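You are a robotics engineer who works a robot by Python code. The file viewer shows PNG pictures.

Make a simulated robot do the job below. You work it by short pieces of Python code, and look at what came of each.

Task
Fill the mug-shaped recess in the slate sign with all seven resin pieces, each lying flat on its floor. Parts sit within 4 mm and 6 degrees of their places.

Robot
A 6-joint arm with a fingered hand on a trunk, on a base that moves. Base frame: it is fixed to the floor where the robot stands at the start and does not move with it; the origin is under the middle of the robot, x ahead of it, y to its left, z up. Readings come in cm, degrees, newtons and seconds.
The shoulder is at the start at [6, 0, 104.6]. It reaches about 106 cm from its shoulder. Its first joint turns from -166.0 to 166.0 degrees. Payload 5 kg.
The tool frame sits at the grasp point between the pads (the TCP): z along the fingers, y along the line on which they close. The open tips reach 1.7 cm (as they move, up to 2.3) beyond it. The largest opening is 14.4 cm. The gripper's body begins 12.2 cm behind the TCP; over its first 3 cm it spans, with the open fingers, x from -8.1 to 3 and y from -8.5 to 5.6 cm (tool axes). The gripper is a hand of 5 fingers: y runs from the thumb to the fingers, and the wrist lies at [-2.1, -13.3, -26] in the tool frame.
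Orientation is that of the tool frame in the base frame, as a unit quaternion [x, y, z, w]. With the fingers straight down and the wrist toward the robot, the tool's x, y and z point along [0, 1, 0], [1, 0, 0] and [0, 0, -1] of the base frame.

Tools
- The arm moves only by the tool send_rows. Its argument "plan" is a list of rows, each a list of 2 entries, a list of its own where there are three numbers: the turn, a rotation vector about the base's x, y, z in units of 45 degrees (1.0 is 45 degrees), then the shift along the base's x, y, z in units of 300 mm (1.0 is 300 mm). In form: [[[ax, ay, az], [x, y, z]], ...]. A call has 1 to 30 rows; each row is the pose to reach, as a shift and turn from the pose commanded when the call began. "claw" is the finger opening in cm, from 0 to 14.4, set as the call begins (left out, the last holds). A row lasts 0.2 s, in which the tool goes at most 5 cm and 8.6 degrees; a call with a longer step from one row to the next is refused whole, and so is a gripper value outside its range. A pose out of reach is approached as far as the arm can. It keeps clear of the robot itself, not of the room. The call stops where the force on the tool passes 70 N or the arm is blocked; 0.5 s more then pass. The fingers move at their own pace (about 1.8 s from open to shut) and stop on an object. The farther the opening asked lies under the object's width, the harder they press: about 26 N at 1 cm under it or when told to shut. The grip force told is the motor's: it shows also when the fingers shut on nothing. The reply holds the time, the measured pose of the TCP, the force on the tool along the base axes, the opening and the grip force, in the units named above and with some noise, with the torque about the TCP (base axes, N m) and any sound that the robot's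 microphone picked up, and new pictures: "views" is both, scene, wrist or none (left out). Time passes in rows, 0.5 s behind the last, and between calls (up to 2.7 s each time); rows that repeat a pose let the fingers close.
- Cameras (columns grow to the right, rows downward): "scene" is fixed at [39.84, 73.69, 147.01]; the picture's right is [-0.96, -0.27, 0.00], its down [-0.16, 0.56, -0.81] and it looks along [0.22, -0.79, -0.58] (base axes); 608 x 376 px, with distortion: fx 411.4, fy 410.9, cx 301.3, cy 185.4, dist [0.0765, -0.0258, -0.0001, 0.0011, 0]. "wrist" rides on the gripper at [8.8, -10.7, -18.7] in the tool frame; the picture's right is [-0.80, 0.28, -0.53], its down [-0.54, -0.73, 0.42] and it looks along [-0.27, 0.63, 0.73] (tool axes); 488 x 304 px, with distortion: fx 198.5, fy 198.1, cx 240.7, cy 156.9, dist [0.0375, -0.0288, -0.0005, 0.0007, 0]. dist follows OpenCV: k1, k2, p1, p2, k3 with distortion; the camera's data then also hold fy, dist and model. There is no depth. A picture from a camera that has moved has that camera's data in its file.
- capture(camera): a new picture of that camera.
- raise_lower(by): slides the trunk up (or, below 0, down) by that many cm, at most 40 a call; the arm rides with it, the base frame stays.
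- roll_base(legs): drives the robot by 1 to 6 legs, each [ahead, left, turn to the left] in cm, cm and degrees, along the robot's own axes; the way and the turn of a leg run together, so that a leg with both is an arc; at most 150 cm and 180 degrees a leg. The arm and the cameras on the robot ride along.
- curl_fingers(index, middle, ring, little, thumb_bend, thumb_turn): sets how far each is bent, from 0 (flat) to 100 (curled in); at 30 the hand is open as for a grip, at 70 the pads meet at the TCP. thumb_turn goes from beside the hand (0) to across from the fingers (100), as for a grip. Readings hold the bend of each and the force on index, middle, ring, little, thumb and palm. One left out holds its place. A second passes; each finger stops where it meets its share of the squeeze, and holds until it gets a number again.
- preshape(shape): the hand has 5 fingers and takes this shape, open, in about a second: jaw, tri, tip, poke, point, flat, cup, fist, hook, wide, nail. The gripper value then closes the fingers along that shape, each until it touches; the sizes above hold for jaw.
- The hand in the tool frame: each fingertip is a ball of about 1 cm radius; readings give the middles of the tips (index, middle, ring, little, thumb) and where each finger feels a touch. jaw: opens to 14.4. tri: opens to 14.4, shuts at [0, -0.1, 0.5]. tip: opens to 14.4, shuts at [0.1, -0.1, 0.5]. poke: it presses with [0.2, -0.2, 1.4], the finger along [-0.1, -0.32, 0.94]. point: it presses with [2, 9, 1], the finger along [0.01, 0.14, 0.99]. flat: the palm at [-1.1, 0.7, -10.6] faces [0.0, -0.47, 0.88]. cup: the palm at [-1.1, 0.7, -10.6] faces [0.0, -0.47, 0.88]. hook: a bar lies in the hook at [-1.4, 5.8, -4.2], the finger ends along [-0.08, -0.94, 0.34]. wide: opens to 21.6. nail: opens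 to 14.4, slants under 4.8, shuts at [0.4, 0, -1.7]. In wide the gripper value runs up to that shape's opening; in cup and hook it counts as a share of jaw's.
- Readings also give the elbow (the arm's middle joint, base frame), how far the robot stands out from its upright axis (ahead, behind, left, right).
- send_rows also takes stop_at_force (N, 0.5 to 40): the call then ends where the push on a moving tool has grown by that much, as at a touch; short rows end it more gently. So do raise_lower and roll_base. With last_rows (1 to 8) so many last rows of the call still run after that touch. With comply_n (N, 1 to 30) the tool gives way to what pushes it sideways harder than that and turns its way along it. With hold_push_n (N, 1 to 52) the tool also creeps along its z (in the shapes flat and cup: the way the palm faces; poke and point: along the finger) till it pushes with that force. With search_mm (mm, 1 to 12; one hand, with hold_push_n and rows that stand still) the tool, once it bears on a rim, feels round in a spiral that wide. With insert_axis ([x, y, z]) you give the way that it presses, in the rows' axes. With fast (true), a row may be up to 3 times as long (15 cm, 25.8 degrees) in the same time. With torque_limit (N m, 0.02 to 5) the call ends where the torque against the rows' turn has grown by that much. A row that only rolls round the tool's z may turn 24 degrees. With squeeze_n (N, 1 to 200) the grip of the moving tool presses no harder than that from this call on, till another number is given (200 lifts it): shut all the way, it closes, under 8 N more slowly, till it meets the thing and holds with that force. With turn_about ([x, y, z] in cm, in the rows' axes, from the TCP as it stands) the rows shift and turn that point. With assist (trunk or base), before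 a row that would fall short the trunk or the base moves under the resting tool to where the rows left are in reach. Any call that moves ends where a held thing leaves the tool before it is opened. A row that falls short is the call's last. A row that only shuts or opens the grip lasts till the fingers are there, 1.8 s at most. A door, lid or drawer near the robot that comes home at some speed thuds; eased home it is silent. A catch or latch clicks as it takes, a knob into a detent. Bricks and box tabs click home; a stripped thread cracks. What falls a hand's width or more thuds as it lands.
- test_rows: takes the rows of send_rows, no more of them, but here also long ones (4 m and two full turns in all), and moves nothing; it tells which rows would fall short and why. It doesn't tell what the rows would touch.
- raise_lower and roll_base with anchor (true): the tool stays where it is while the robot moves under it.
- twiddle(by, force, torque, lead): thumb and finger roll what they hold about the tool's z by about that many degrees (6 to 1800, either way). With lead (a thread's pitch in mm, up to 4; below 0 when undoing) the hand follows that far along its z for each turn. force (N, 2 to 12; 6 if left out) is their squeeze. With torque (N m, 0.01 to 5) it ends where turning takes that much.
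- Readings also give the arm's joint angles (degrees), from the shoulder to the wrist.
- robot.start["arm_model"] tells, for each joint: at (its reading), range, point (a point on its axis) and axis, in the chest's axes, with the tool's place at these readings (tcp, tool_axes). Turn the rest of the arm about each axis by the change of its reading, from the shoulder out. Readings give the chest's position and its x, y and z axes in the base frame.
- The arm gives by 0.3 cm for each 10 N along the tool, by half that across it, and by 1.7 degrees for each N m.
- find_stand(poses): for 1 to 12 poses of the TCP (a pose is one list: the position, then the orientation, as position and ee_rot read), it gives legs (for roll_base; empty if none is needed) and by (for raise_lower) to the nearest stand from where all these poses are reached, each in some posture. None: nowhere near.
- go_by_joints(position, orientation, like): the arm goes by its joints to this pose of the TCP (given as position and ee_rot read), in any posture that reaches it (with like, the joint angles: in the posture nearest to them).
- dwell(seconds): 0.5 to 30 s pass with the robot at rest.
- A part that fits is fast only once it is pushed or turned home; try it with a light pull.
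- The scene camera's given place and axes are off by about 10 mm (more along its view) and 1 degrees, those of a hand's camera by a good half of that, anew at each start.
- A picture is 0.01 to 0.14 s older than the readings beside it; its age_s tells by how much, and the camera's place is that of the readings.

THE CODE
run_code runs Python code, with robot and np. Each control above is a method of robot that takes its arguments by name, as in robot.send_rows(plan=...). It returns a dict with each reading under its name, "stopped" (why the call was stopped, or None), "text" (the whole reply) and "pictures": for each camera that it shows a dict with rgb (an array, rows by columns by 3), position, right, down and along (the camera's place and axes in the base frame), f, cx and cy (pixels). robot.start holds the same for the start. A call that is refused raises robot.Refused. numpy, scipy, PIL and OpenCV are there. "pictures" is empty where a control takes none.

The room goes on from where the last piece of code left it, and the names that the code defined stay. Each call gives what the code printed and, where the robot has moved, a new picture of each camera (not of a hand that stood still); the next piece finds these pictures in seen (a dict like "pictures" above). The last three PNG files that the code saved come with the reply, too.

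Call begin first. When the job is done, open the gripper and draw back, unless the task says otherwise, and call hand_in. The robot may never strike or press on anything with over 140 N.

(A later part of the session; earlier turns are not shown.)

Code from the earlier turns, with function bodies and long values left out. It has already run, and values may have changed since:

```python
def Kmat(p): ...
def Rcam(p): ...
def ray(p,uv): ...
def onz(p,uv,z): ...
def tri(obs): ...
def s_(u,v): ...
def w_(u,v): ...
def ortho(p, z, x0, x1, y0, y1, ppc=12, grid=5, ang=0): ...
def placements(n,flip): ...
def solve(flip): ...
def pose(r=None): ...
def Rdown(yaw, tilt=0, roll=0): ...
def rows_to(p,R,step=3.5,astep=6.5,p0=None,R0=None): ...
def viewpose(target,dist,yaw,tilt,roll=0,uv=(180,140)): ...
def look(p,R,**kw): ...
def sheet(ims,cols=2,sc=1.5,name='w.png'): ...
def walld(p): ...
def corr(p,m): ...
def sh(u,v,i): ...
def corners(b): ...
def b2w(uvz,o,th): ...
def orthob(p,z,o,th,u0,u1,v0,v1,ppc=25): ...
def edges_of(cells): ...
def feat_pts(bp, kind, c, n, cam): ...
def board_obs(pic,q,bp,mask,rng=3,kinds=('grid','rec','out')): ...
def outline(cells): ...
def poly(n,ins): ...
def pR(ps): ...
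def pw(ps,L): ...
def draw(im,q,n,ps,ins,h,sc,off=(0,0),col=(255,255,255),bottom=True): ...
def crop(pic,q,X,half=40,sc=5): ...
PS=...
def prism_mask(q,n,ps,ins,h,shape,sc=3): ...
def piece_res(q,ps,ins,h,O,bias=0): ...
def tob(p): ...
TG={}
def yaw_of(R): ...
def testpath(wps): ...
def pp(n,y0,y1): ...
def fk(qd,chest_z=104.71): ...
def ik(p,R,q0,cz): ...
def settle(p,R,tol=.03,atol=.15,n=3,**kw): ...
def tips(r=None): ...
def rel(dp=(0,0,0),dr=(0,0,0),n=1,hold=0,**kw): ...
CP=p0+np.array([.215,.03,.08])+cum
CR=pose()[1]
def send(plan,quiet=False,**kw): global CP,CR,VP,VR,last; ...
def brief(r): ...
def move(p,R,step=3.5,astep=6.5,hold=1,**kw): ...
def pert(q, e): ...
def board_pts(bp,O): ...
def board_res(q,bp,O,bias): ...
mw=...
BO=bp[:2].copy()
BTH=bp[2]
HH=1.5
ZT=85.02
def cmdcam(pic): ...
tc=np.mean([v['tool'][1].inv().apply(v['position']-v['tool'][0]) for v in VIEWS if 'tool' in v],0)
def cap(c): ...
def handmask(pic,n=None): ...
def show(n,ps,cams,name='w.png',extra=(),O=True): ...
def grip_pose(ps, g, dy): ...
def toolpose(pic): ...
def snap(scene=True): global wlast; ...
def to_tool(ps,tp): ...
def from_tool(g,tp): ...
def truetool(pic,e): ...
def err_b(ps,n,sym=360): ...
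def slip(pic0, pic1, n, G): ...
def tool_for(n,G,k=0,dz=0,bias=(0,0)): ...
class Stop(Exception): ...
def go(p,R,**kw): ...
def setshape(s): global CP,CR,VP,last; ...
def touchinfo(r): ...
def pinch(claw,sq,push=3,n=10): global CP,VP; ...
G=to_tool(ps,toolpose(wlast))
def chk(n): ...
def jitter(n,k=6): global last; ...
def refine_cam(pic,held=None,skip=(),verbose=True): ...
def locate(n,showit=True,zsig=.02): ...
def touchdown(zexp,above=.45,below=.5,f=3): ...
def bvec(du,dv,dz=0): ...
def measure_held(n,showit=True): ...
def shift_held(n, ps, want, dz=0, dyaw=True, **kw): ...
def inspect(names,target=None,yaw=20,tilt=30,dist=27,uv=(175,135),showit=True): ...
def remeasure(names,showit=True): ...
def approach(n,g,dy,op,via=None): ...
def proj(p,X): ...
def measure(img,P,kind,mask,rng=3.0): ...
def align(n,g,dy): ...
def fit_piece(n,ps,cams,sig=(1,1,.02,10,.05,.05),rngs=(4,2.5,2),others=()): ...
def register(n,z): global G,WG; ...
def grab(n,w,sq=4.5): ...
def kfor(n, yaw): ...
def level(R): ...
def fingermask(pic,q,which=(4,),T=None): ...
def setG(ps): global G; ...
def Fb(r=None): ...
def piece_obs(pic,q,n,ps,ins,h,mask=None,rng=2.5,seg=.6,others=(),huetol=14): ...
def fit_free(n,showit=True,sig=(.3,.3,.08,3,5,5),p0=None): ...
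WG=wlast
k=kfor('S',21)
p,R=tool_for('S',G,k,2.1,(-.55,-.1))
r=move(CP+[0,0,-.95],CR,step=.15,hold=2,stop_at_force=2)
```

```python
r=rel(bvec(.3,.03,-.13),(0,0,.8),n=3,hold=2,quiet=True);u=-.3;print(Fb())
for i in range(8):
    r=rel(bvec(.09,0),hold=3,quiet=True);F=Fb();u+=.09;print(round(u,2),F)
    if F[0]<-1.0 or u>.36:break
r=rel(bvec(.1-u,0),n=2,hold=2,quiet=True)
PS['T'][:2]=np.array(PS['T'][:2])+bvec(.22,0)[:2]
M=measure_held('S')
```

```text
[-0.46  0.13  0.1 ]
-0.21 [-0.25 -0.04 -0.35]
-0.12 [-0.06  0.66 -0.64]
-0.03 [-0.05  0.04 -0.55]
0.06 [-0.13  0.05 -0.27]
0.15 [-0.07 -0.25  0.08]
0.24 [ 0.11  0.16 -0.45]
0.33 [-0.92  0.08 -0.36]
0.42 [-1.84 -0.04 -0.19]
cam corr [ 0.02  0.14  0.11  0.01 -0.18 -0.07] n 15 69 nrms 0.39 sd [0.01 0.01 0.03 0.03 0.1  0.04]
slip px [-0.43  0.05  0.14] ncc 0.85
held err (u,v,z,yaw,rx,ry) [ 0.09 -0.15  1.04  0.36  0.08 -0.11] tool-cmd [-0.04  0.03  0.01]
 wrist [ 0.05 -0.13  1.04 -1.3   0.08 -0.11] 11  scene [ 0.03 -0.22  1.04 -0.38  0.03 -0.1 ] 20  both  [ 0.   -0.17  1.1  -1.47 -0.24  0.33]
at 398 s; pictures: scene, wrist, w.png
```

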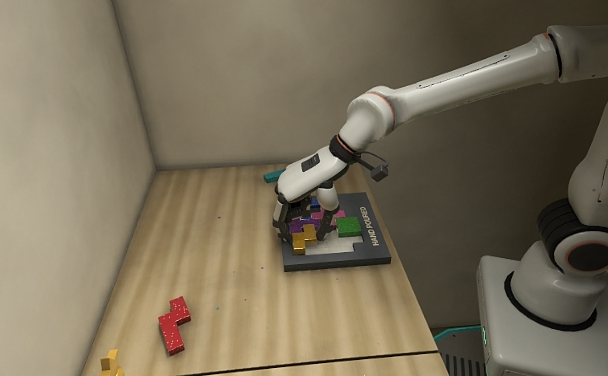

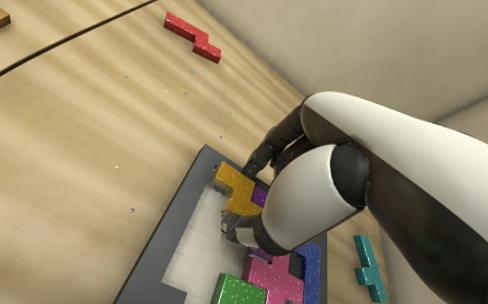

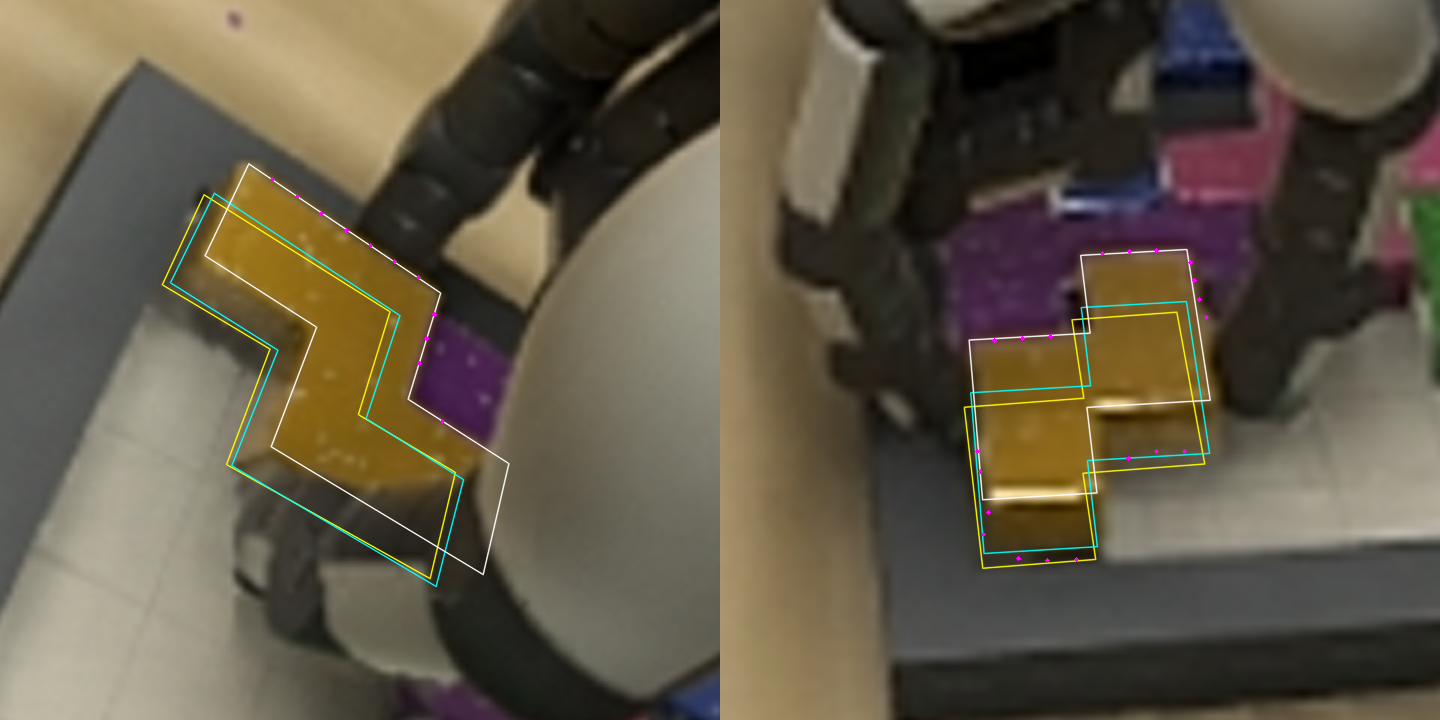

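```python
r=rel(bvec(.02,.1),(0,0,.7),n=2,hold=1,quiet=True);z0=CP[2]
r=move(CP+[0,0,-.45],CR,step=.06,hold=0,stop_at_force=1.8);print('went down',z0-CP[2],r.get('touch'))
r=rel(hold=3,quiet=True);print(Fb());snap(False);slip(WG,wlast,'S',G)
r=rel(hold=4,claw=5.6);print(Fb(),r.get('touch'))
go(CP+[0,0,2.5],CR,step=.5,quiet=True);go(CP+[0,0,3],CR,quiet=True)
PS['S']=list(TG['S'])
cams=inspect(['S','T','V','X','O'],target=[*b2w([7,9,0],BO,BTH)[0][:2],87],yaw=-10,tilt=20)
```

```text
t 400.2 p [57.99  9.82 88.97] cmd [57.84  9.71 88.97] yaw 21.8/21.7 F [0.4, 0.1, 0.1] open 5.02 gf 4.4 ff 4.6 3.6 stop stopped in row 6: the force on the tool changed by as much a 
went down 0.14692274981108255 [[0.1, 2.94, 0.84], None, None, None, [0.14, -2.44, 0.31]]
[0.11 0.23 0.58]
slip px [-0.37  0.03  0.16] ncc 0.86
t 402.9 p [57.98  9.82 88.97] cmd [57.84  9.71 88.97] yaw 21.8/21.7 F [-0.2, -0.03, 0.76] open 5.44 gf 0.2 ff 0.5 0.0 stop  
[-0.04 -0.2   0.76] [[0.4, 3.93, 1.69], None, None, None, None]
cam corr [ 0.01  0.19  0.14 -0.03 -0.11 -0.16] n 40 2 nrms 0.99 sd [0.02 0.01 0.03 0.11 0.13 0.05]
S flat [-0.05 -0.06  0.03 -0.01 -0.   -0.  ] [21, 21] [np.float64(0.15), np.float64(0.33)] free [-0.05 -0.12  0.11 -0.04  0.29 -1.53]
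T flat [0.13 0.02 0.03 0.3  0.   0.  ] [20, 27] [np.float64(0.27), np.float64(0.3)] free [ 0.11 -0.12  0.22  1.38  3.57 -1.3 ]
V flat [ 0.08 -0.02  0.02  0.29 -0.    0.  ] [20, 22] [np.float64(0.09), np.float64(0.29)] free [-0.   -0.08  0.18  0.4   0.94  0.39]
X flat [ 0.05 -0.03  0.02  0.81 -0.   -0.  ] [20, 18] [np.float64(0.18), np.float64(0.26)] free [-0.02 -0.06  0.13  0.92 -0.41 -1.03]
O flat [ 0.04 -0.04  0.01 -0.48 -0.   -0.  ] [21, 24] [np.float64(0.33), np.float64(0.21)] free [-0.01 -0.03  0.06 -0.47 -2.25 -0.06]
at 407 s; pictures: scene, wrist, raw.png, w.png
```

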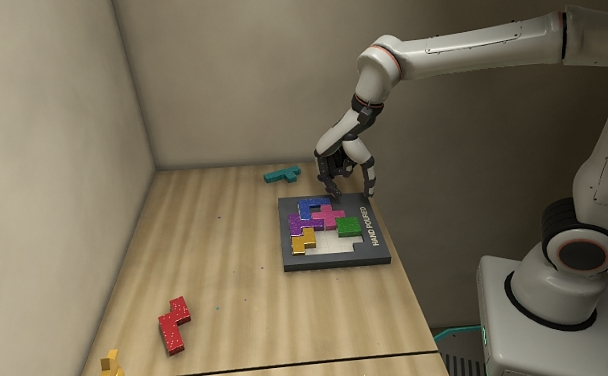

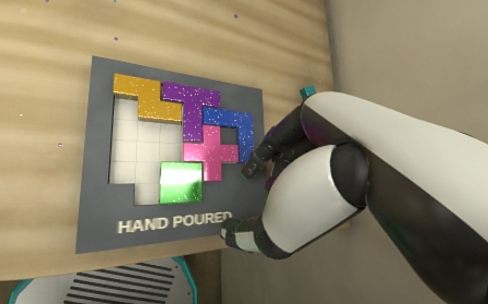

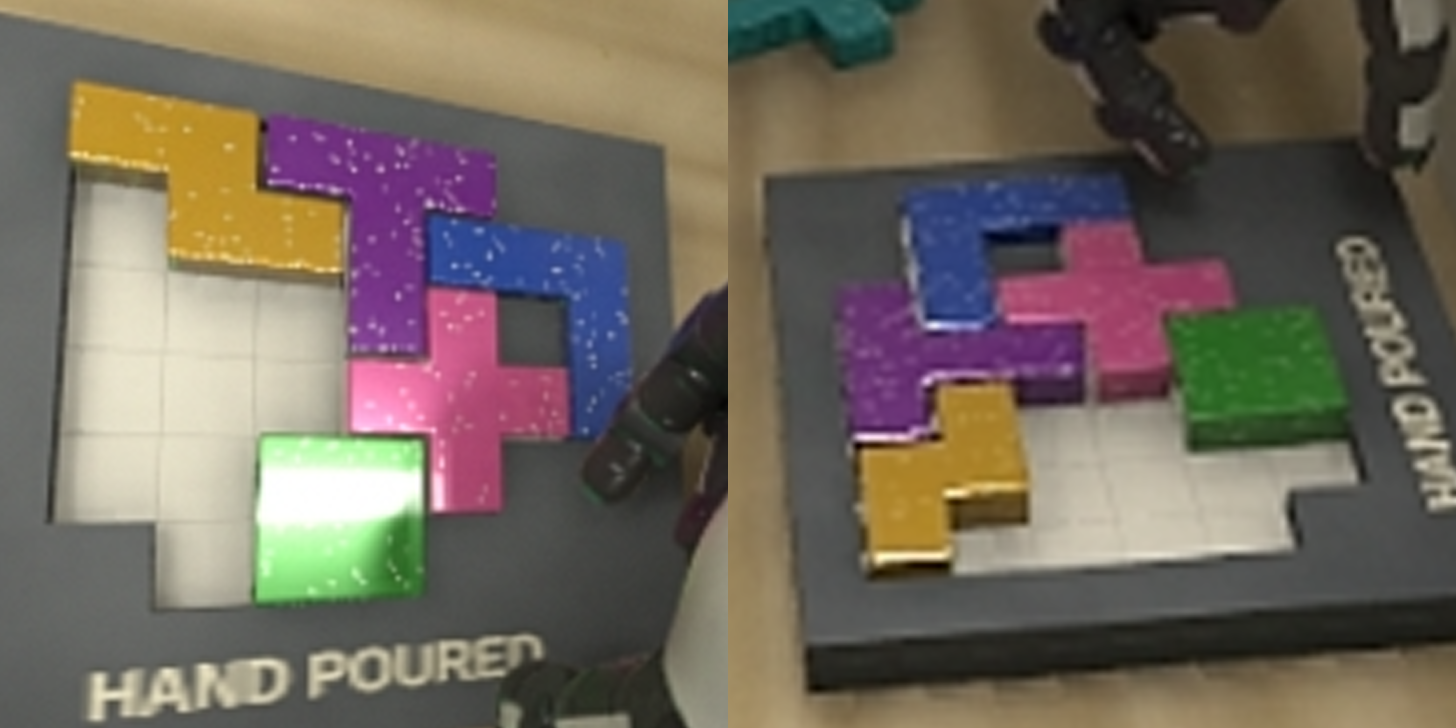

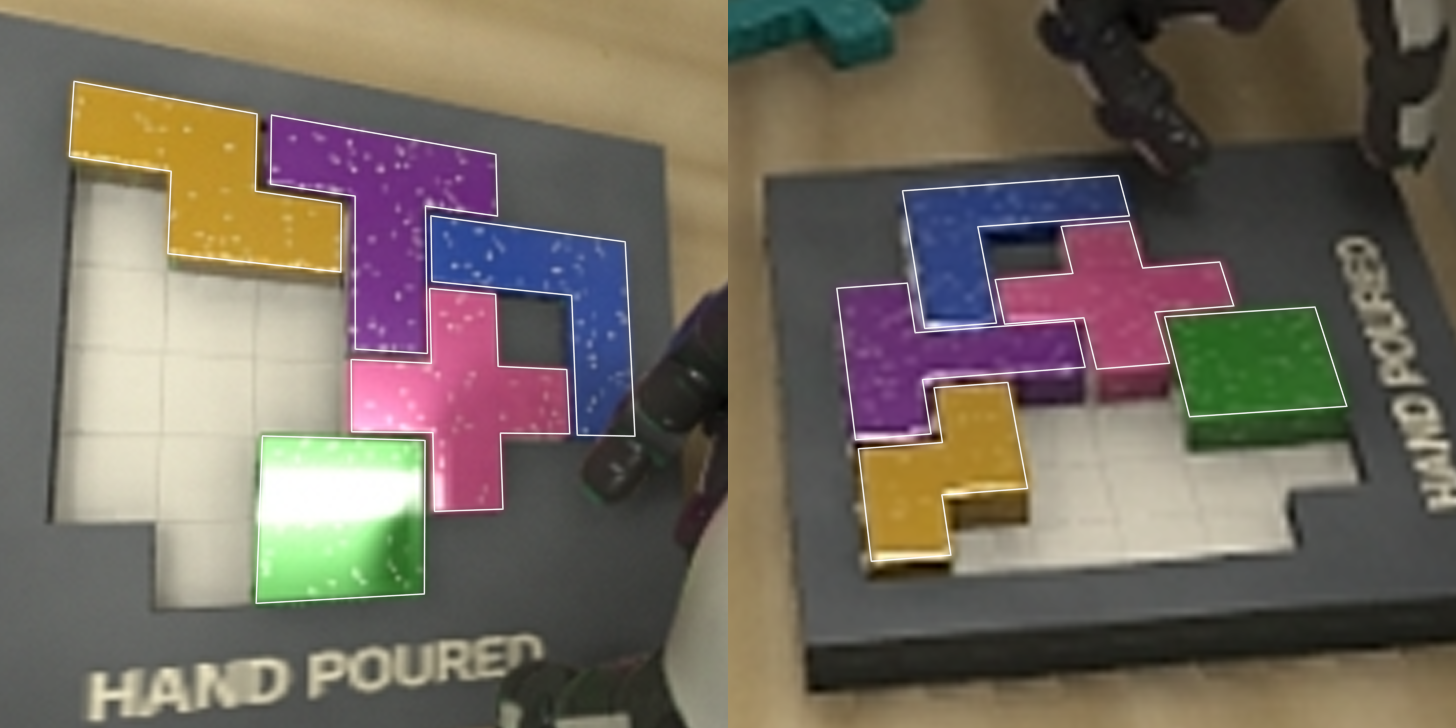

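```python
go([58,10,98],Rdown(20,10),quiet=True)
go([62,25,100],Rdown(80,0),quiet=True,hold=2);wa=cap('wrist')
go([52,22,104],Rdown(60,0),quiet=True,hold=2,claw=8.7);wb=cap('wrist')
sheet([wa['rgb'][:200,100:450],wb['rgb'][:200,100:450]],1,4)
```

```text
at 414 s; pictures: scene, wrist, w.png
```

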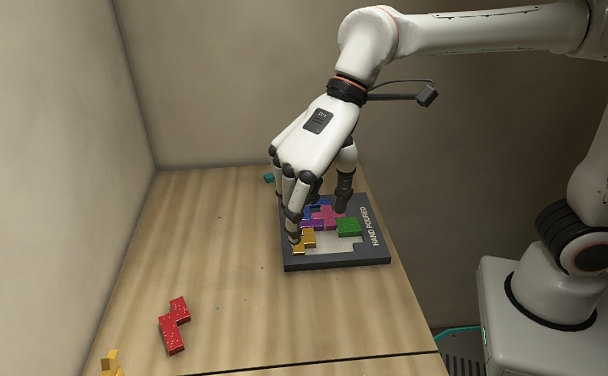

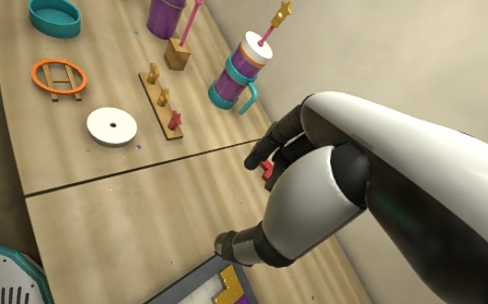

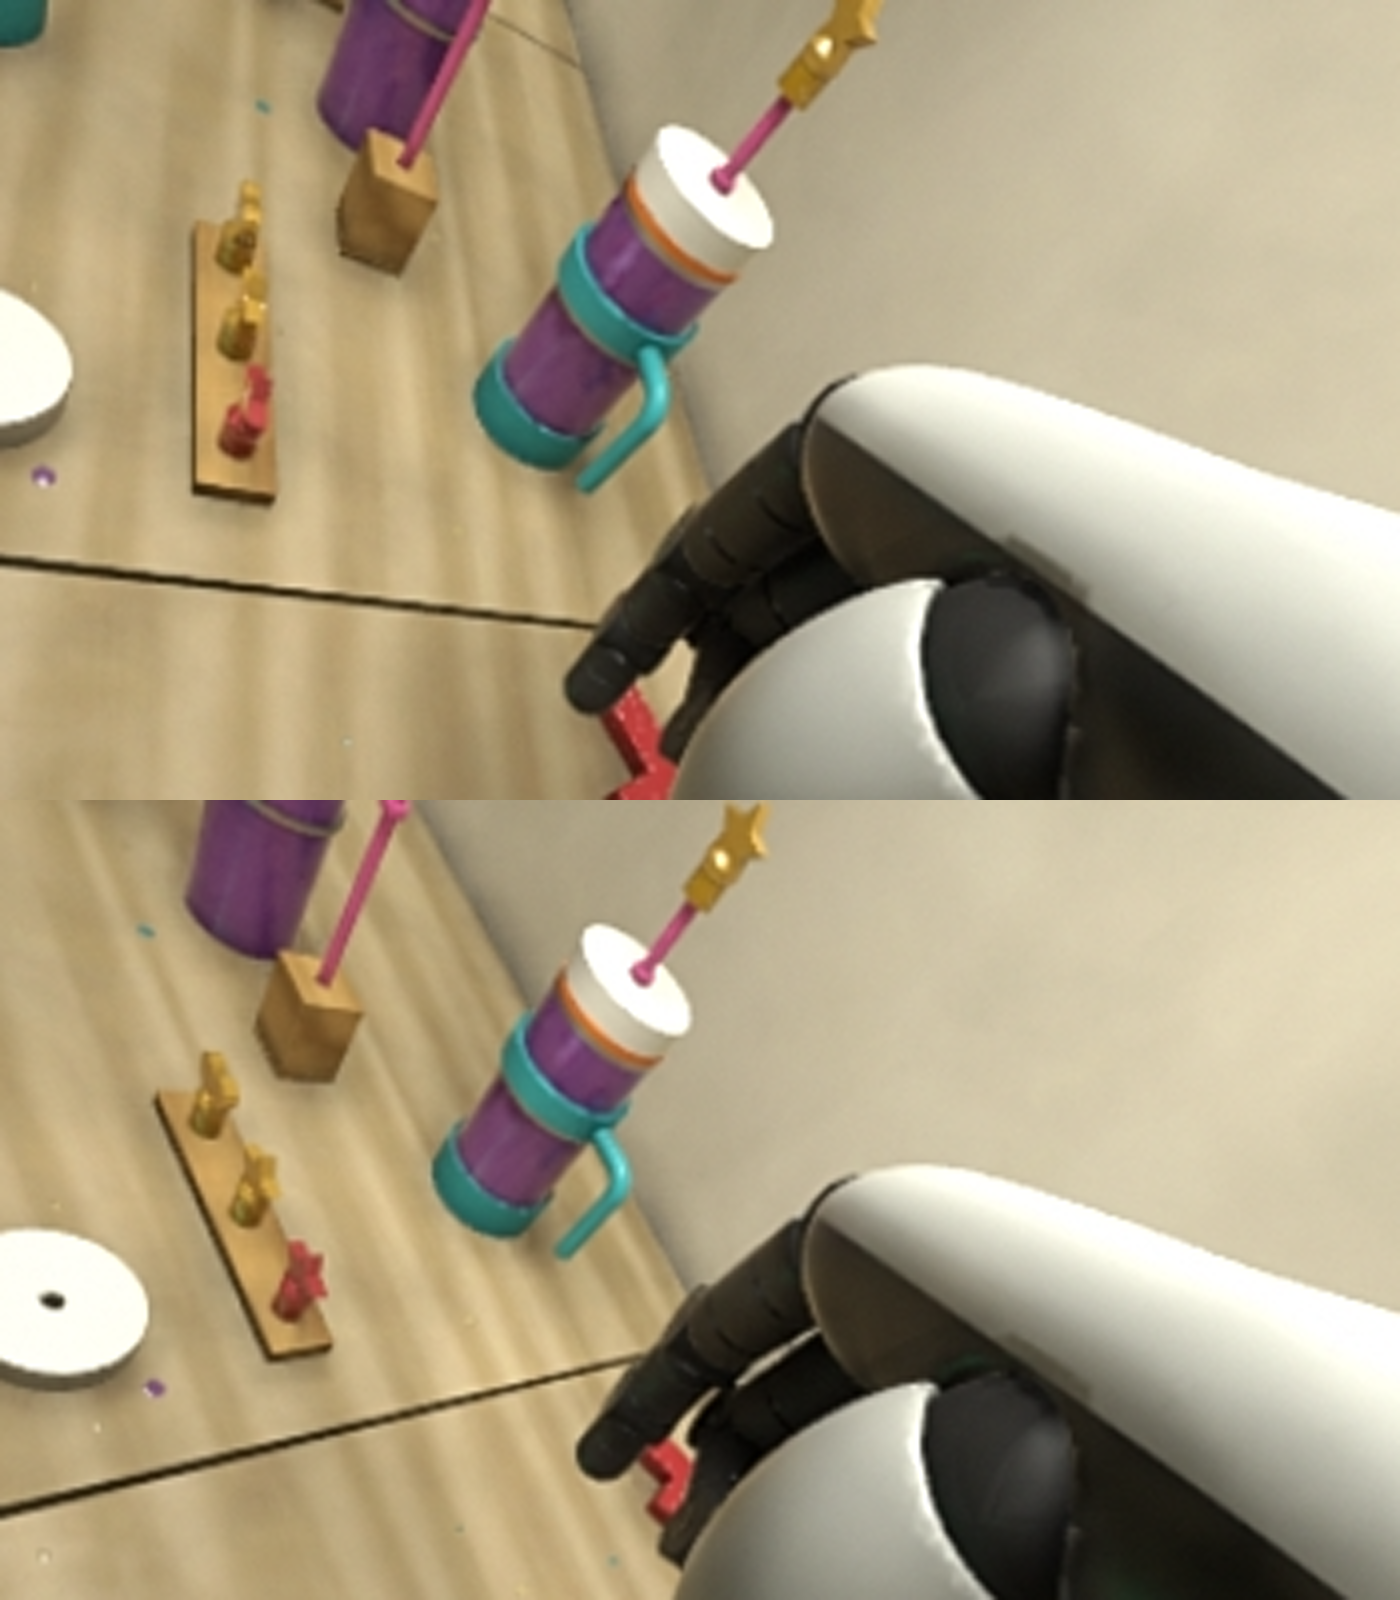

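```python
qa,qb=corr(wa,mw),corr(wb,mw);f4=lambda u,v:((u+.5)/4-.5+100,(v%800+.5)/4-.5)
for nme,a,b in [('lid',(722,183),(644,975)),('topper',(822,48),(722,860)),('handle end',(587,485),(565,1252)),('handle knee',(658,400),(622,1180))]:
    print(nme,tri([(qa,f4(*a)),(qb,f4(*b))]))
gN=(-1.56,.74);xy,y=grip_pose(PS['N'],gN,0);R=Rdown(y);p=np.array([*xy,86.8]);print(p,y)
for nme,v in [('camera',tc),('wrist',[-2.1,-13.3,-26]),('thumb',[0,-8,-5])]:print(nme,p+R.apply(v))
print('back wall distance of camera',50.8-tob(p+R.apply(tc))[1])
```

```text
lid (array([ 63.714,  56.098, 103.539]), [array([ 0.1, -0.1]), array([-0.1,  0.1])])
topper (array([ 63.279,  55.815, 110.09 ]), [array([ 0., -0.]), array([-0.,  0.])])
handle end (array([66.586, 48.776, 89.182]), [array([-0.1,  0.1]), array([ 0.1, -0.1])])
handle knee (array([65.975, 48.678, 96.395]), [array([-0.5,  0.4]), array([ 0.3, -0.4])])
[74.254 36.004 86.8  ] -45.53732585359923
camera [ 72.955  49.863 105.67 ]
wrist [ 63.439  44.025 112.8  ]
thumb [68.65  41.713 91.8  ]
back wall distance of camera 9.47832508532231
at 414 s; pictures: none, as the robot has not moved
```

```python
gN2=(0.75,-0.26)
approach('N',gN2,90,6.2)
CUR='N';grab('N',4.95,5)
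```

```text
[75.158 33.655] 44.462674146400786
cam corr [0. 0. 0. 0. 0. 0.] n 0 0 nrms 0.0 sd [0.09 0.09 0.09 0.15 0.15 0.15]
N fit [ 74.79  34.42  86.55 -45.72   0.    -0.  ] sd [0.02 0.02 0.02 0.22 0.05 0.05] n [17, 36] med [0.18, 0.13]
tool true [75.25 33.68 89.11] yaw 44.4 z axis [-0.001 -0.004 -1.   ] minus cmd [ 0.07  0.05 -0.1 ]
correct [-0.13  0.02] -0.14 [-0.03, 4.2, 0.56] [-0.01, -4.17, 0.38]
t 423.3 p [75.19 33.79 86.81] cmd [75.05 33.66 86.81] yaw 44.4/44.3 F [-0.4, 1.0, 2.0] open 6.08 gf 0.0 ff 1.3 0.0 stop stopped in row 10: the force on the tool changed by as much  
contact at 86.81, expected 86.74 [[0.41, 4.36, 1.73], None, None, None, None] [1.3, 0.1, 0.1, 0.0, 0.0, 0.0]
t 426.0 p [75.17 33.8  86.82] cmd [75.05 33.66 86.81] yaw 44.4/44.3 F [0.69, -0.3, 2.75] open 4.55 gf 5.4 ff 9.0 5.3 stop  
   tool z 86.75 (read 86.82) tips [[0.05, 3.24, 0.56], [0.0, -3.51, 0.47]] tip heights [1.183 1.237] touch [[0.04, 3.0, 1.12], None, None, None, [0.06, -2.63, 0.43]] F [0.69, -0.3, 2.75] [9.0, 0.0, 0.0, 0.1, 5.3, 0.0]
cam corr [0. 0. 0. 0. 0. 0.] n 0 0 nrms 0.0 sd [0.09 0.09 0.09 0.15 0.15 0.15]
N fit [ 74.74  34.38  86.52 -46.01  -0.01  -0.  ] sd [0.02 0.02 0.02 0.26 0.1  0.1 ] n [29] med [0.12]
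N fit [ 74.85  34.55  86.52 -45.61   0.    -0.  ] sd [0.03 0.02 0.02 0.33 0.1  0.1 ] n [22] med [0.08]
G [0.68  0.245 0.224]
t 427.1 p [74.99 33.88 87.68] cmd [75.04 33.72 87.74] yaw 44.5/44.3 F [-0.12, -0.12, -0.45] open 4.52 gf 5.6 ff 5.4 5.4 stop  
slip px [-0.17  0.06 -0.5 ] ncc 0.97
    4.52 5.6 [0.05, 3.24, 0.56] [0.0, -3.51, 0.47] [[-0.03, 2.52, 0.6], None, None, None, [0.01, -2.69, 0.39]]
at 427 s; pictures: scene, wrist, w.png
```

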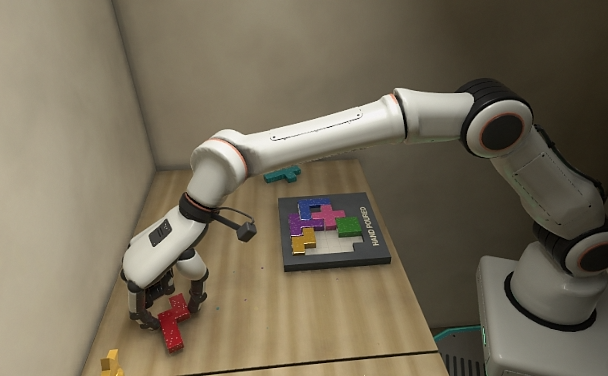

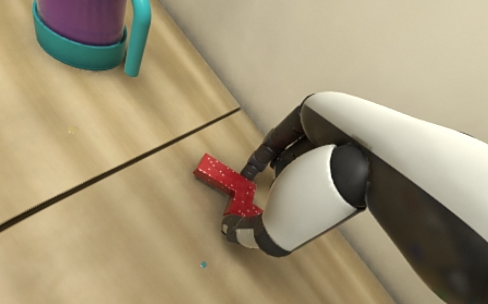

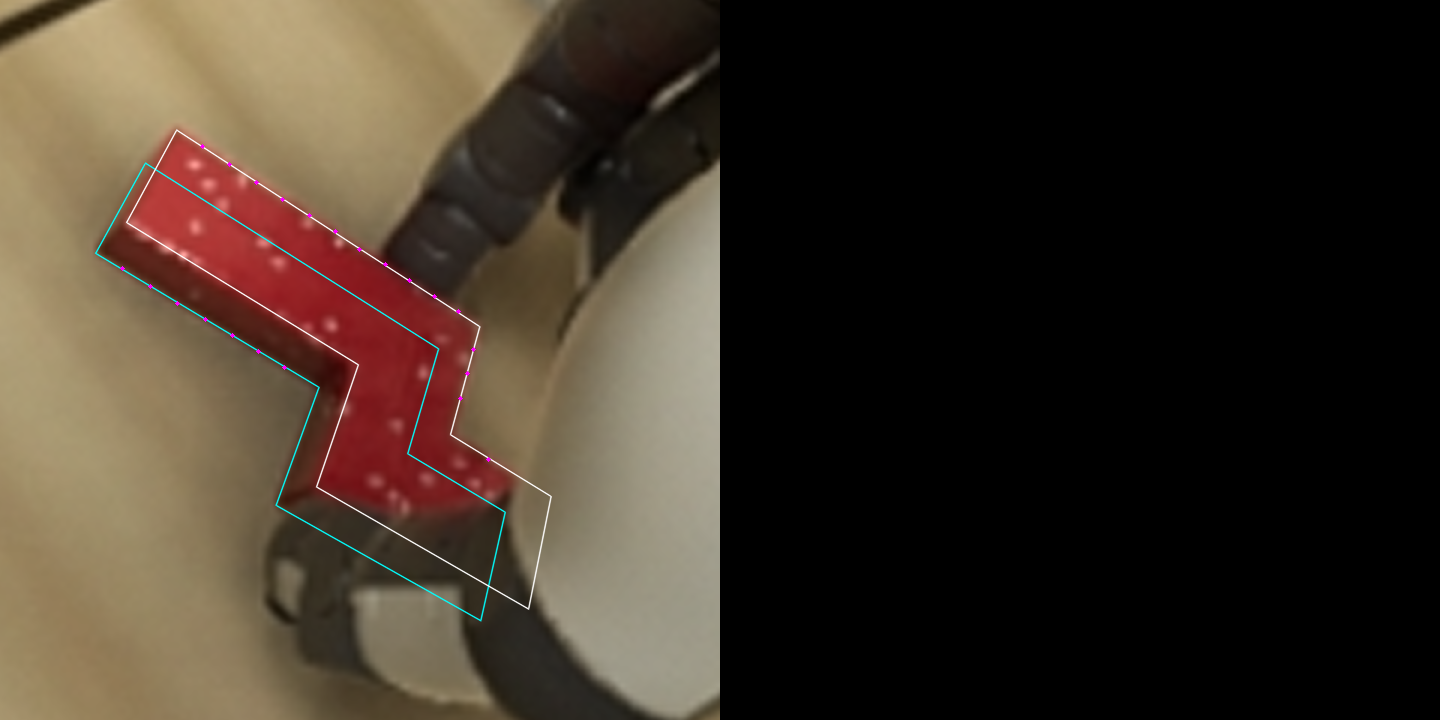

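```python
go([58,26.5,CP[2]],Rdown(84),step=1.5,astep=3.5,quiet=True);chk('N')
r=move(CP+[0,0,-1.3],CR,step=.12,hold=0,stop_at_force=2)
snap(False);ps=from_tool(G,toolpose(wlast));PS['N']=[ps[0],ps[1],ZT+HH,ps[3],0,0];print(ps)
r=rel((0,0,.05),hold=4,claw=6.0);go(CP+[0,0,3],CR,step=.7,quiet=True)
gN=(-1.56,.76)
approach('N',gN,0,8.8)
```

```text
slip px [-0.16  0.16 -0.73] ncc 0.82
    4.52 5.0 [0.05, 3.24, 0.56] [0.0, -3.51, 0.47] [[0.02, 2.59, 0.54], None, None, None, [0.02, -2.63, 0.44]]
t 432.6 p [58.02 26.53 86.85] cmd [58.03 26.52 86.85] yaw 83.9/84.0 F [-1.1, -0.5, 0.0] open 4.5 gf 4.6 ff 6.4 5.6 stop stopped in row 10: the force on the tool changed by as much  
[57.398 26.893 86.479 -5.97  -0.041  0.337]
t 434.7 p [58.02 26.55 86.85] cmd [58.03 26.52 86.9 ] yaw 83.9/84.0 F [0.13, 0.21, 0.18] open 5.91 gf 0.1 ff 0.1 0.1 stop  
[55.925 27.811] -5.969937944412777
cam corr [-0.02 -0.04  0.07 -0.27 -0.02 -0.05] n 11 0 nrms 0.84 sd [0.04 0.08 0.08 0.23 0.15 0.13]
N fit [57.31 26.85 86.52 -5.7   0.    0.  ] sd [0.03 0.02 0.02 0.21 0.05 0.05] n [18, 30] med [0.1, 0.07]
tool true [55.82 27.71 89.14] yaw -5.9 z axis [ 0.    -0.006 -1.   ] minus cmd [-0.04 -0.08 -0.09]
correct [0.01 0.05] 0.17 [-0.09, 5.33, 0.63] [0.02, -5.59, 0.38]
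at 443 s; pictures: scene, wrist, w.png
```

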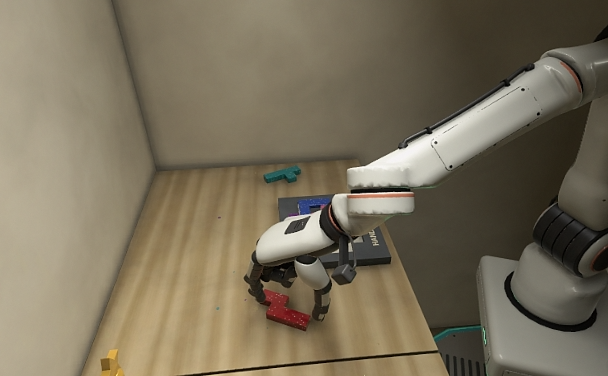

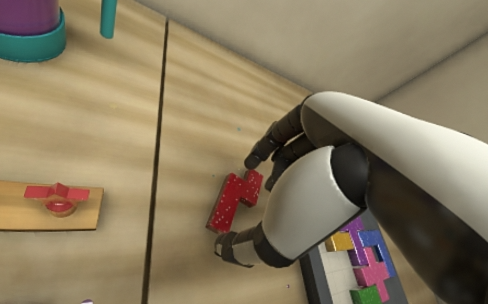

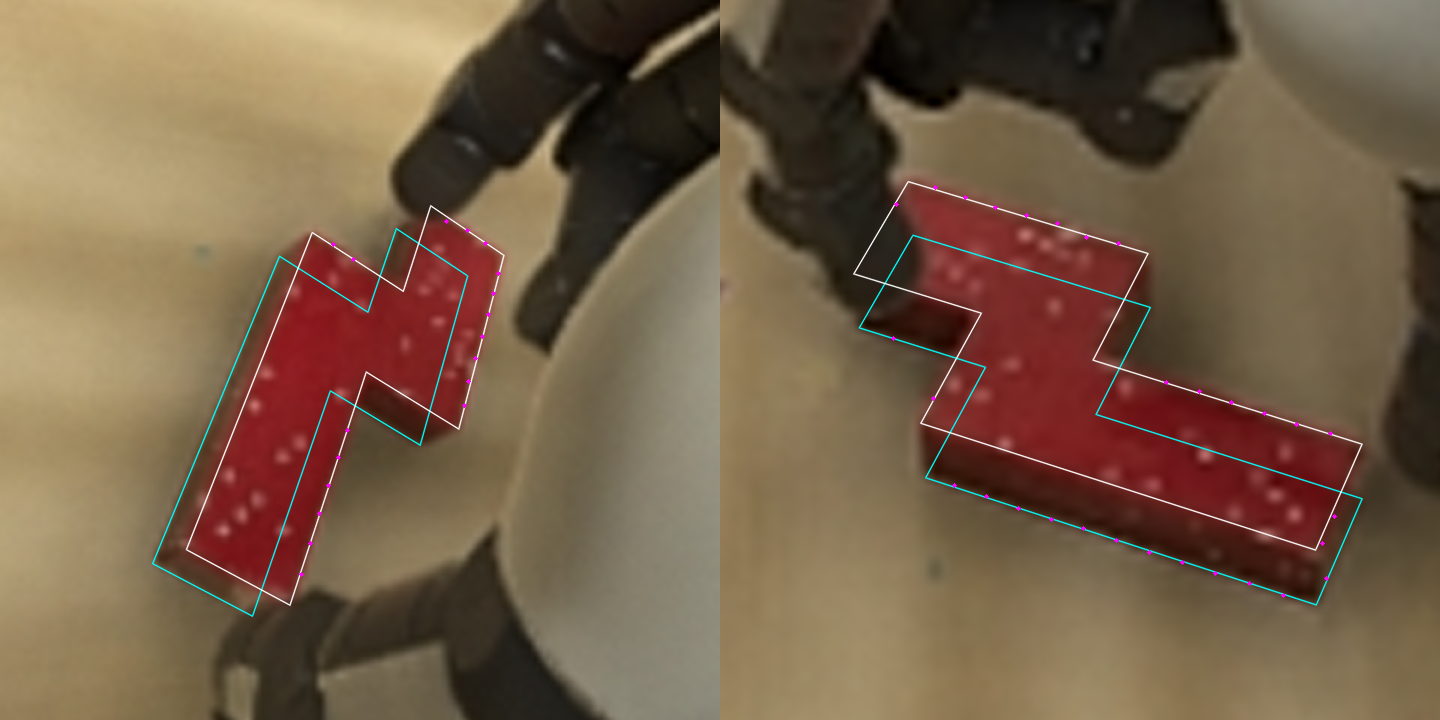

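```python
go(CP+CR.apply([.08,0,0]),CR,quiet=True)
grab('N',7.55,5.5)
go(CP+[0,0,2.8],CR,step=.8,quiet=True)
p,R=tool_for('N',G,0,2.3,(0,0));print(p,yaw_of(R))
go(p,level(R),step=1.5,astep=2.5,hold=2,quiet=True);M=measure_held('N',False);ps=fit_free('N')
```

```text
t 447.1 p [55.84 27.92 86.61] cmd [55.88 27.93 86.61] yaw -5.8/-5.8 F [0.4, 0.5, 0.0] open 8.66 gf 0.0 ff 0.1 0.0 stop stopped in row 10: the force on the tool changed by as much  
contact at 86.61, expected 86.74 None [0.1, 0.0, 0.0, 0.0, 0.0, 0.1]
t 450.2 p [55.86 27.93 86.62] cmd [55.88 27.93 86.61] yaw -5.8/-5.8 F [0.55, 0.35, 3.07] open 7.16 gf 6.0 ff 7.4 6.4 stop  
   tool z 86.69 (read 86.62) tips [[0.01, 4.66, 0.56], [0.0, -4.8, 0.33]] tip heights [1.116 1.344] touch [[0.13, 4.01, 0.84], None, None, None, [-0.02, -4.13, 0.56]] F [0.55, 0.35, 3.07] [7.4, 0.1, 0.1, 0.1, 6.4, 0.0]
cam corr [-0.11  0.03 -0.01 -0.09 -0.03 -0.  ] n 10 0 nrms 0.85 sd [0.05 0.08 0.06 0.15 0.15 0.13]
N fit [57.35 26.85 86.52 -5.26  0.   -0.  ] sd [0.05 0.03 0.02 0.48 0.1  0.1 ] n [28] med [0.14]
N fit [57.26 26.8  86.52 -6.6  -0.01 -0.  ] sd [0.03 0.04 0.02 0.58 0.1  0.1 ] n [14] med [0.08]
G [-0.961  1.515  0.168]
t 451.4 p [55.75 28.   87.51] cmd [55.85 27.95 87.56] yaw -5.8/-5.8 F [0.22, -0.11, -0.59] open 7.15 gf 5.8 ff 5.4 5.5 stop  
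slip px [-0.08  0.2   0.01] ncc 0.97
    7.15 5.8 [0.01, 4.66, 0.56] [0.0, -4.8, 0.33] [[-0.04, 3.85, 0.47], None, None, None, [-0.07, -3.86, 0.42]]
[49.521  6.562 90.358] 21.811668085002594
cam corr [-0.14  0.02  0.05 -0.02 -0.18 -0.02] n 11 12 nrms 0.52 sd [0.03 0.02 0.04 0.08 0.11 0.14]
slip px [-0.26  0.33 -0.31] ncc 0.85
held err (u,v,z,yaw,rx,ry) [-0.01  0.03  2.3  -0.08  0.07 -0.13] tool-cmd [ 0.05 -0.02 -0.02]
 wrist [-0.07 -0.02  2.3   1.08  0.07 -0.13] 10  scene [-0.03 -0.12  2.3   1.73  0.1  -0.13] 26  both  [-0.14 -0.1   2.38  1.58  1.57  0.34]
cam corr [-0.14  0.02  0.04 -0.03 -0.18 -0.02] n 11 12 nrms 0.5 sd [0.03 0.02 0.04 0.08 0.11 0.14]
N fit [51.15  6.29 90.25 22.29  2.17  0.55] sd [0.03 0.04 0.03 0.66 1.36 0.58] n [12, 26] med [0.1, 0.12]
 rigid [-0.01  0.03  2.29 -0.08]  fit [-0.11 -0.11  2.35  1.3 ] tilt about u 0.3, v 2.2
at 457 s; pictures: scene, wrist, w.png
```

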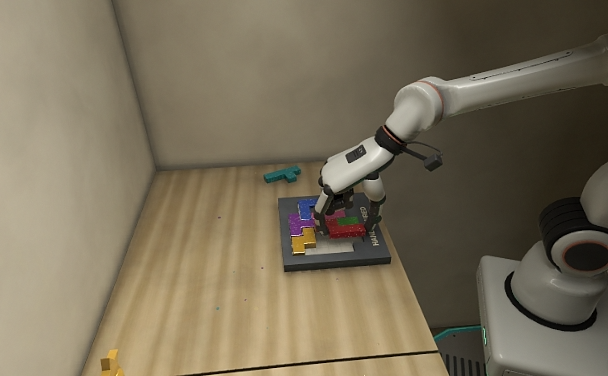

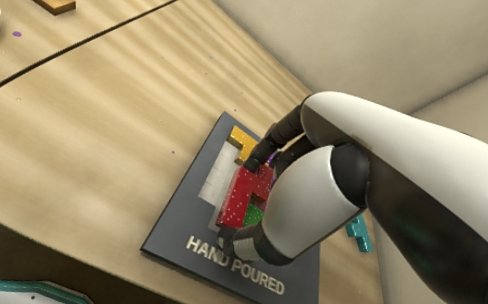

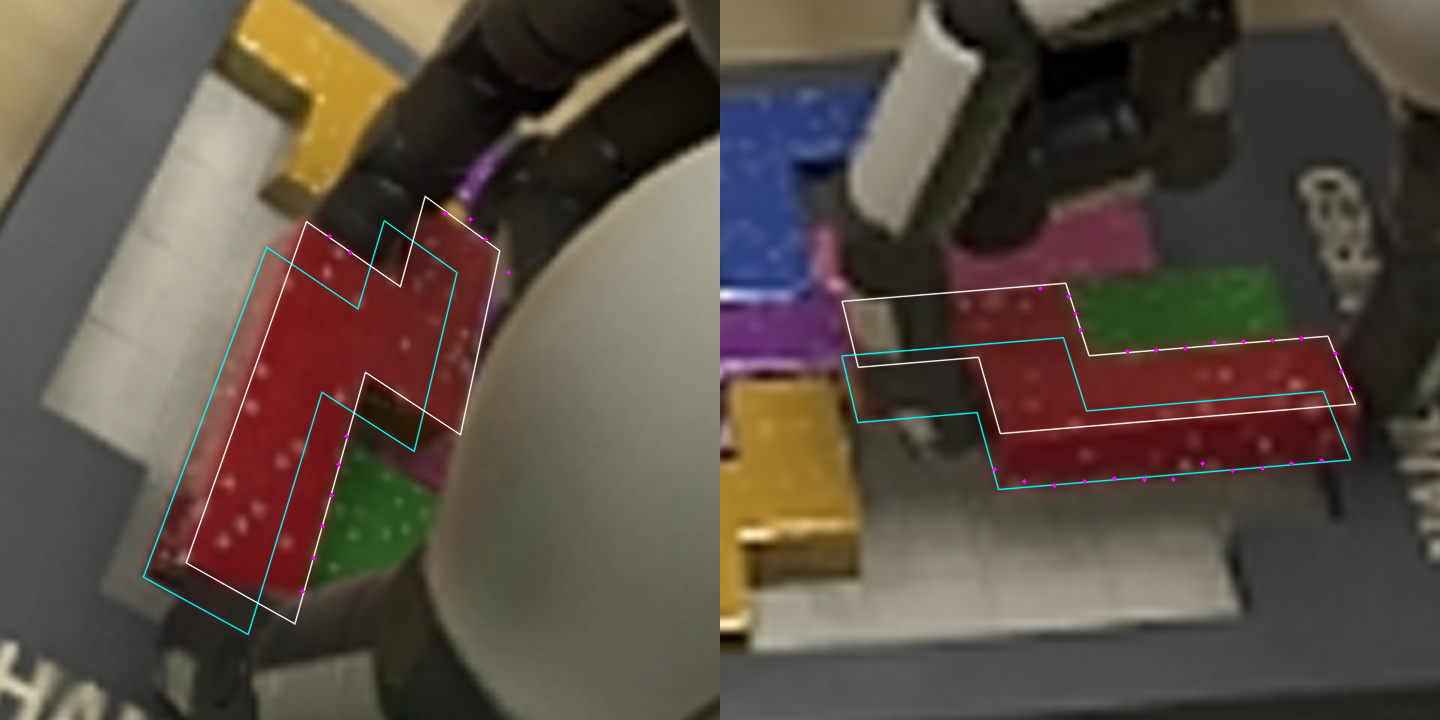

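```python
pm=(np.array(M[1])+ps)/2;setG(pm)
r=shift_held('N',pm,(-0.3,-0.02,0),step=.5,quiet=True);z0=CP[2]
r=move(CP+[0,0,-1.25],CR,step=.1,hold=0,stop_at_force=2);print('went down',z0-CP[2],r.get('touch'))
r=rel(hold=3,quiet=True);print(Fb());M=measure_held('N',False);ps=fit_free('N')
```

```text
G [-0.876  1.422  0.136]
t 460.4 p [49.53  6.75 89.  ] cmd [49.5   6.8  89.06] yaw 20.8/20.7 F [0.0, -0.1, -0.3] open 7.19 gf 5.7 ff 5.2 5.3 stop  
went down 1.2719269824847004 [[-0.04, 3.69, 0.45], None, None, None, [0.05, -3.9, 0.37]]
[ 0.02 -0.05 -0.78]
cam corr [-0.06  0.07  0.   -0.05 -0.05 -0.04] n 7 3 nrms 0.55 sd [0.07 0.03 0.04 0.1  0.13 0.14]
slip px [-0.27  0.27 -0.41] ncc 0.87
held err (u,v,z,yaw,rx,ry) [-0.3  -0.    1.03  0.11  1.01  0.37] tool-cmd [ 0.03  0.03 -0.01]
 wrist [-0.32 -0.01  1.03  0.28  1.02  0.4 ] 13  scene [-0.28 -0.01  1.02 -0.17  1.05  0.38] 27  both  [-0.27 -0.03  0.99 -0.11  3.83  1.38]
cam corr [-0.06  0.07  0.   -0.05 -0.04 -0.04] n 7 3 nrms 0.56 sd [0.07 0.03 0.04 0.1  0.13 0.14]
N fit [51.14  6.48 88.92 21.62  3.73  0.04] sd [0.04 0.04 0.03 0.65 1.31 0.56] n [12, 27] med [0.16, 0.15]
 rigid [-0.3  -0.    1.03  0.11]  fit [-0.28 -0.05  1.02  0.63] tilt about u 1.3, v 3.5
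at 461 s; pictures: scene, wrist, w.png
```

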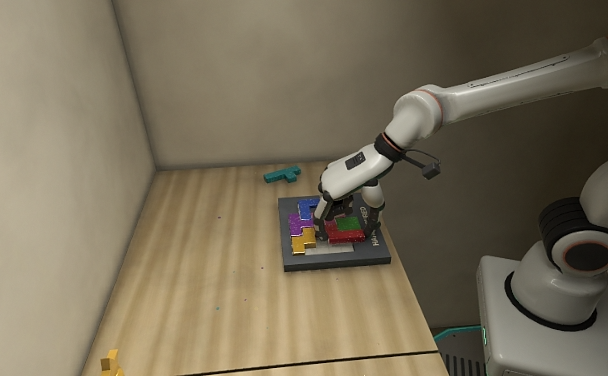

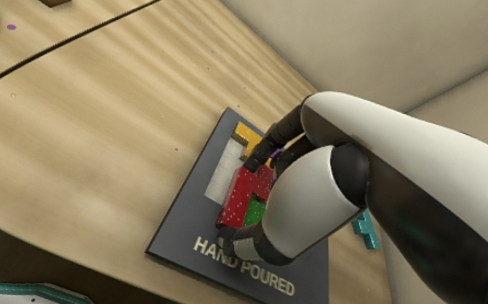

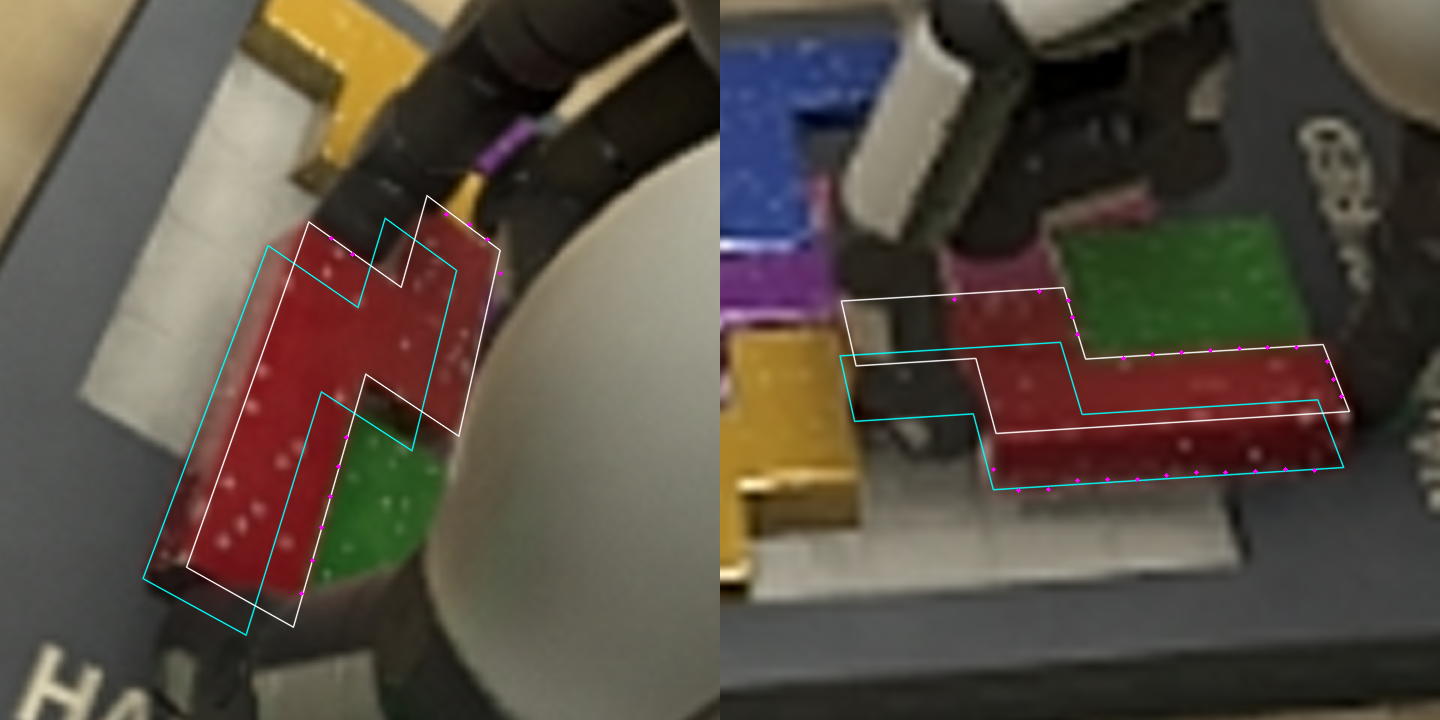

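```python
u=-.29;v=-.02
for i in range(4):
    r=rel(bvec(.115,0),hold=3,quiet=True);F=Fb();u+=.115;print('u',round(u,2),F)
    if F[0]<-1.2:break
for i in range(4):
    r=rel(bvec(0,.085),hold=3,quiet=True);F=Fb();v+=.085;print('v',round(v,2),F)
    if F[1]<-1.0:break
r=rel(bvec(0,.05-v),n=2,hold=2,quiet=True);z0=CP[2]
r=move(CP+[0,0,-.45],CR,step=.06,hold=0,stop_at_force=1.8);print('went down',z0-CP[2],r.get('touch'))
r=rel(hold=3,quiet=True);print(Fb());M=measure_held('N',False);ps=fit_free('N')
```

```text
u -0.17 [ 0.22 -0.27 -0.28]
u -0.06 [-0.14  0.14 -0.45]
u 0.06 [-0.22  0.14 -0.51]
u 0.17 [-0.09  0.18 -0.44]
v 0.07 [ 0.08 -0.2  -0.89]
v 0.15 [-0.12 -0.62 -0.61]
v 0.24 [ 0.17 -0.93 -0.9 ]
v 0.32 [ 0.31 -2.94 -0.67]
t 471.6 p [49.81  6.39 88.97] cmd [49.74  6.42 88.97] yaw 20.8/20.7 F [0.0, 0.7, -0.8] open 7.1 gf 5.1 ff 5.3 5.4 stop stopped in row 8: the force on the tool changed by as much a 
went down 0.09277454542726105 [[0.0, 3.72, 0.54], None, None, None, [-0.06, -3.98, 0.37]]
[-0.35  0.66 -0.06]
cam corr [-0.04 -0.02  0.08 -0.14 -0.06 -0.04] n 10 3 nrms 0.43 sd [0.04 0.02 0.04 0.1  0.12 0.14]
slip px [-0.36  0.53 -0.22] ncc 0.83
held err (u,v,z,yaw,rx,ry) [0.19 0.03 0.85 0.16 1.04 0.49] tool-cmd [ 0.   -0.04 -0.08]
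 wrist [ 0.12 -0.03  0.85  0.91  1.05  0.52] 13  scene [ 0.14  0.    0.85 -1.18  1.04  0.49] 25  both  [ 0.22 -0.02  0.74 -0.05  3.54  1.54]
cam corr [-0.04 -0.01  0.08 -0.15 -0.06 -0.04] n 10 3 nrms 0.44 sd [0.04 0.02 0.04 0.1  0.12 0.14]
N fit [51.34  6.03 88.69 21.16  0.92 -0.7 ] sd [0.04 0.04 0.03 0.81 1.87 0.66] n [11, 22] med [0.14, 0.12]
 rigid [0.19 0.03 0.85 0.16]  fit [ 0.21 -0.02  0.8   0.17] tilt about u 1.0, v 0.6
at 472 s; pictures: scene, wrist, w.png
```

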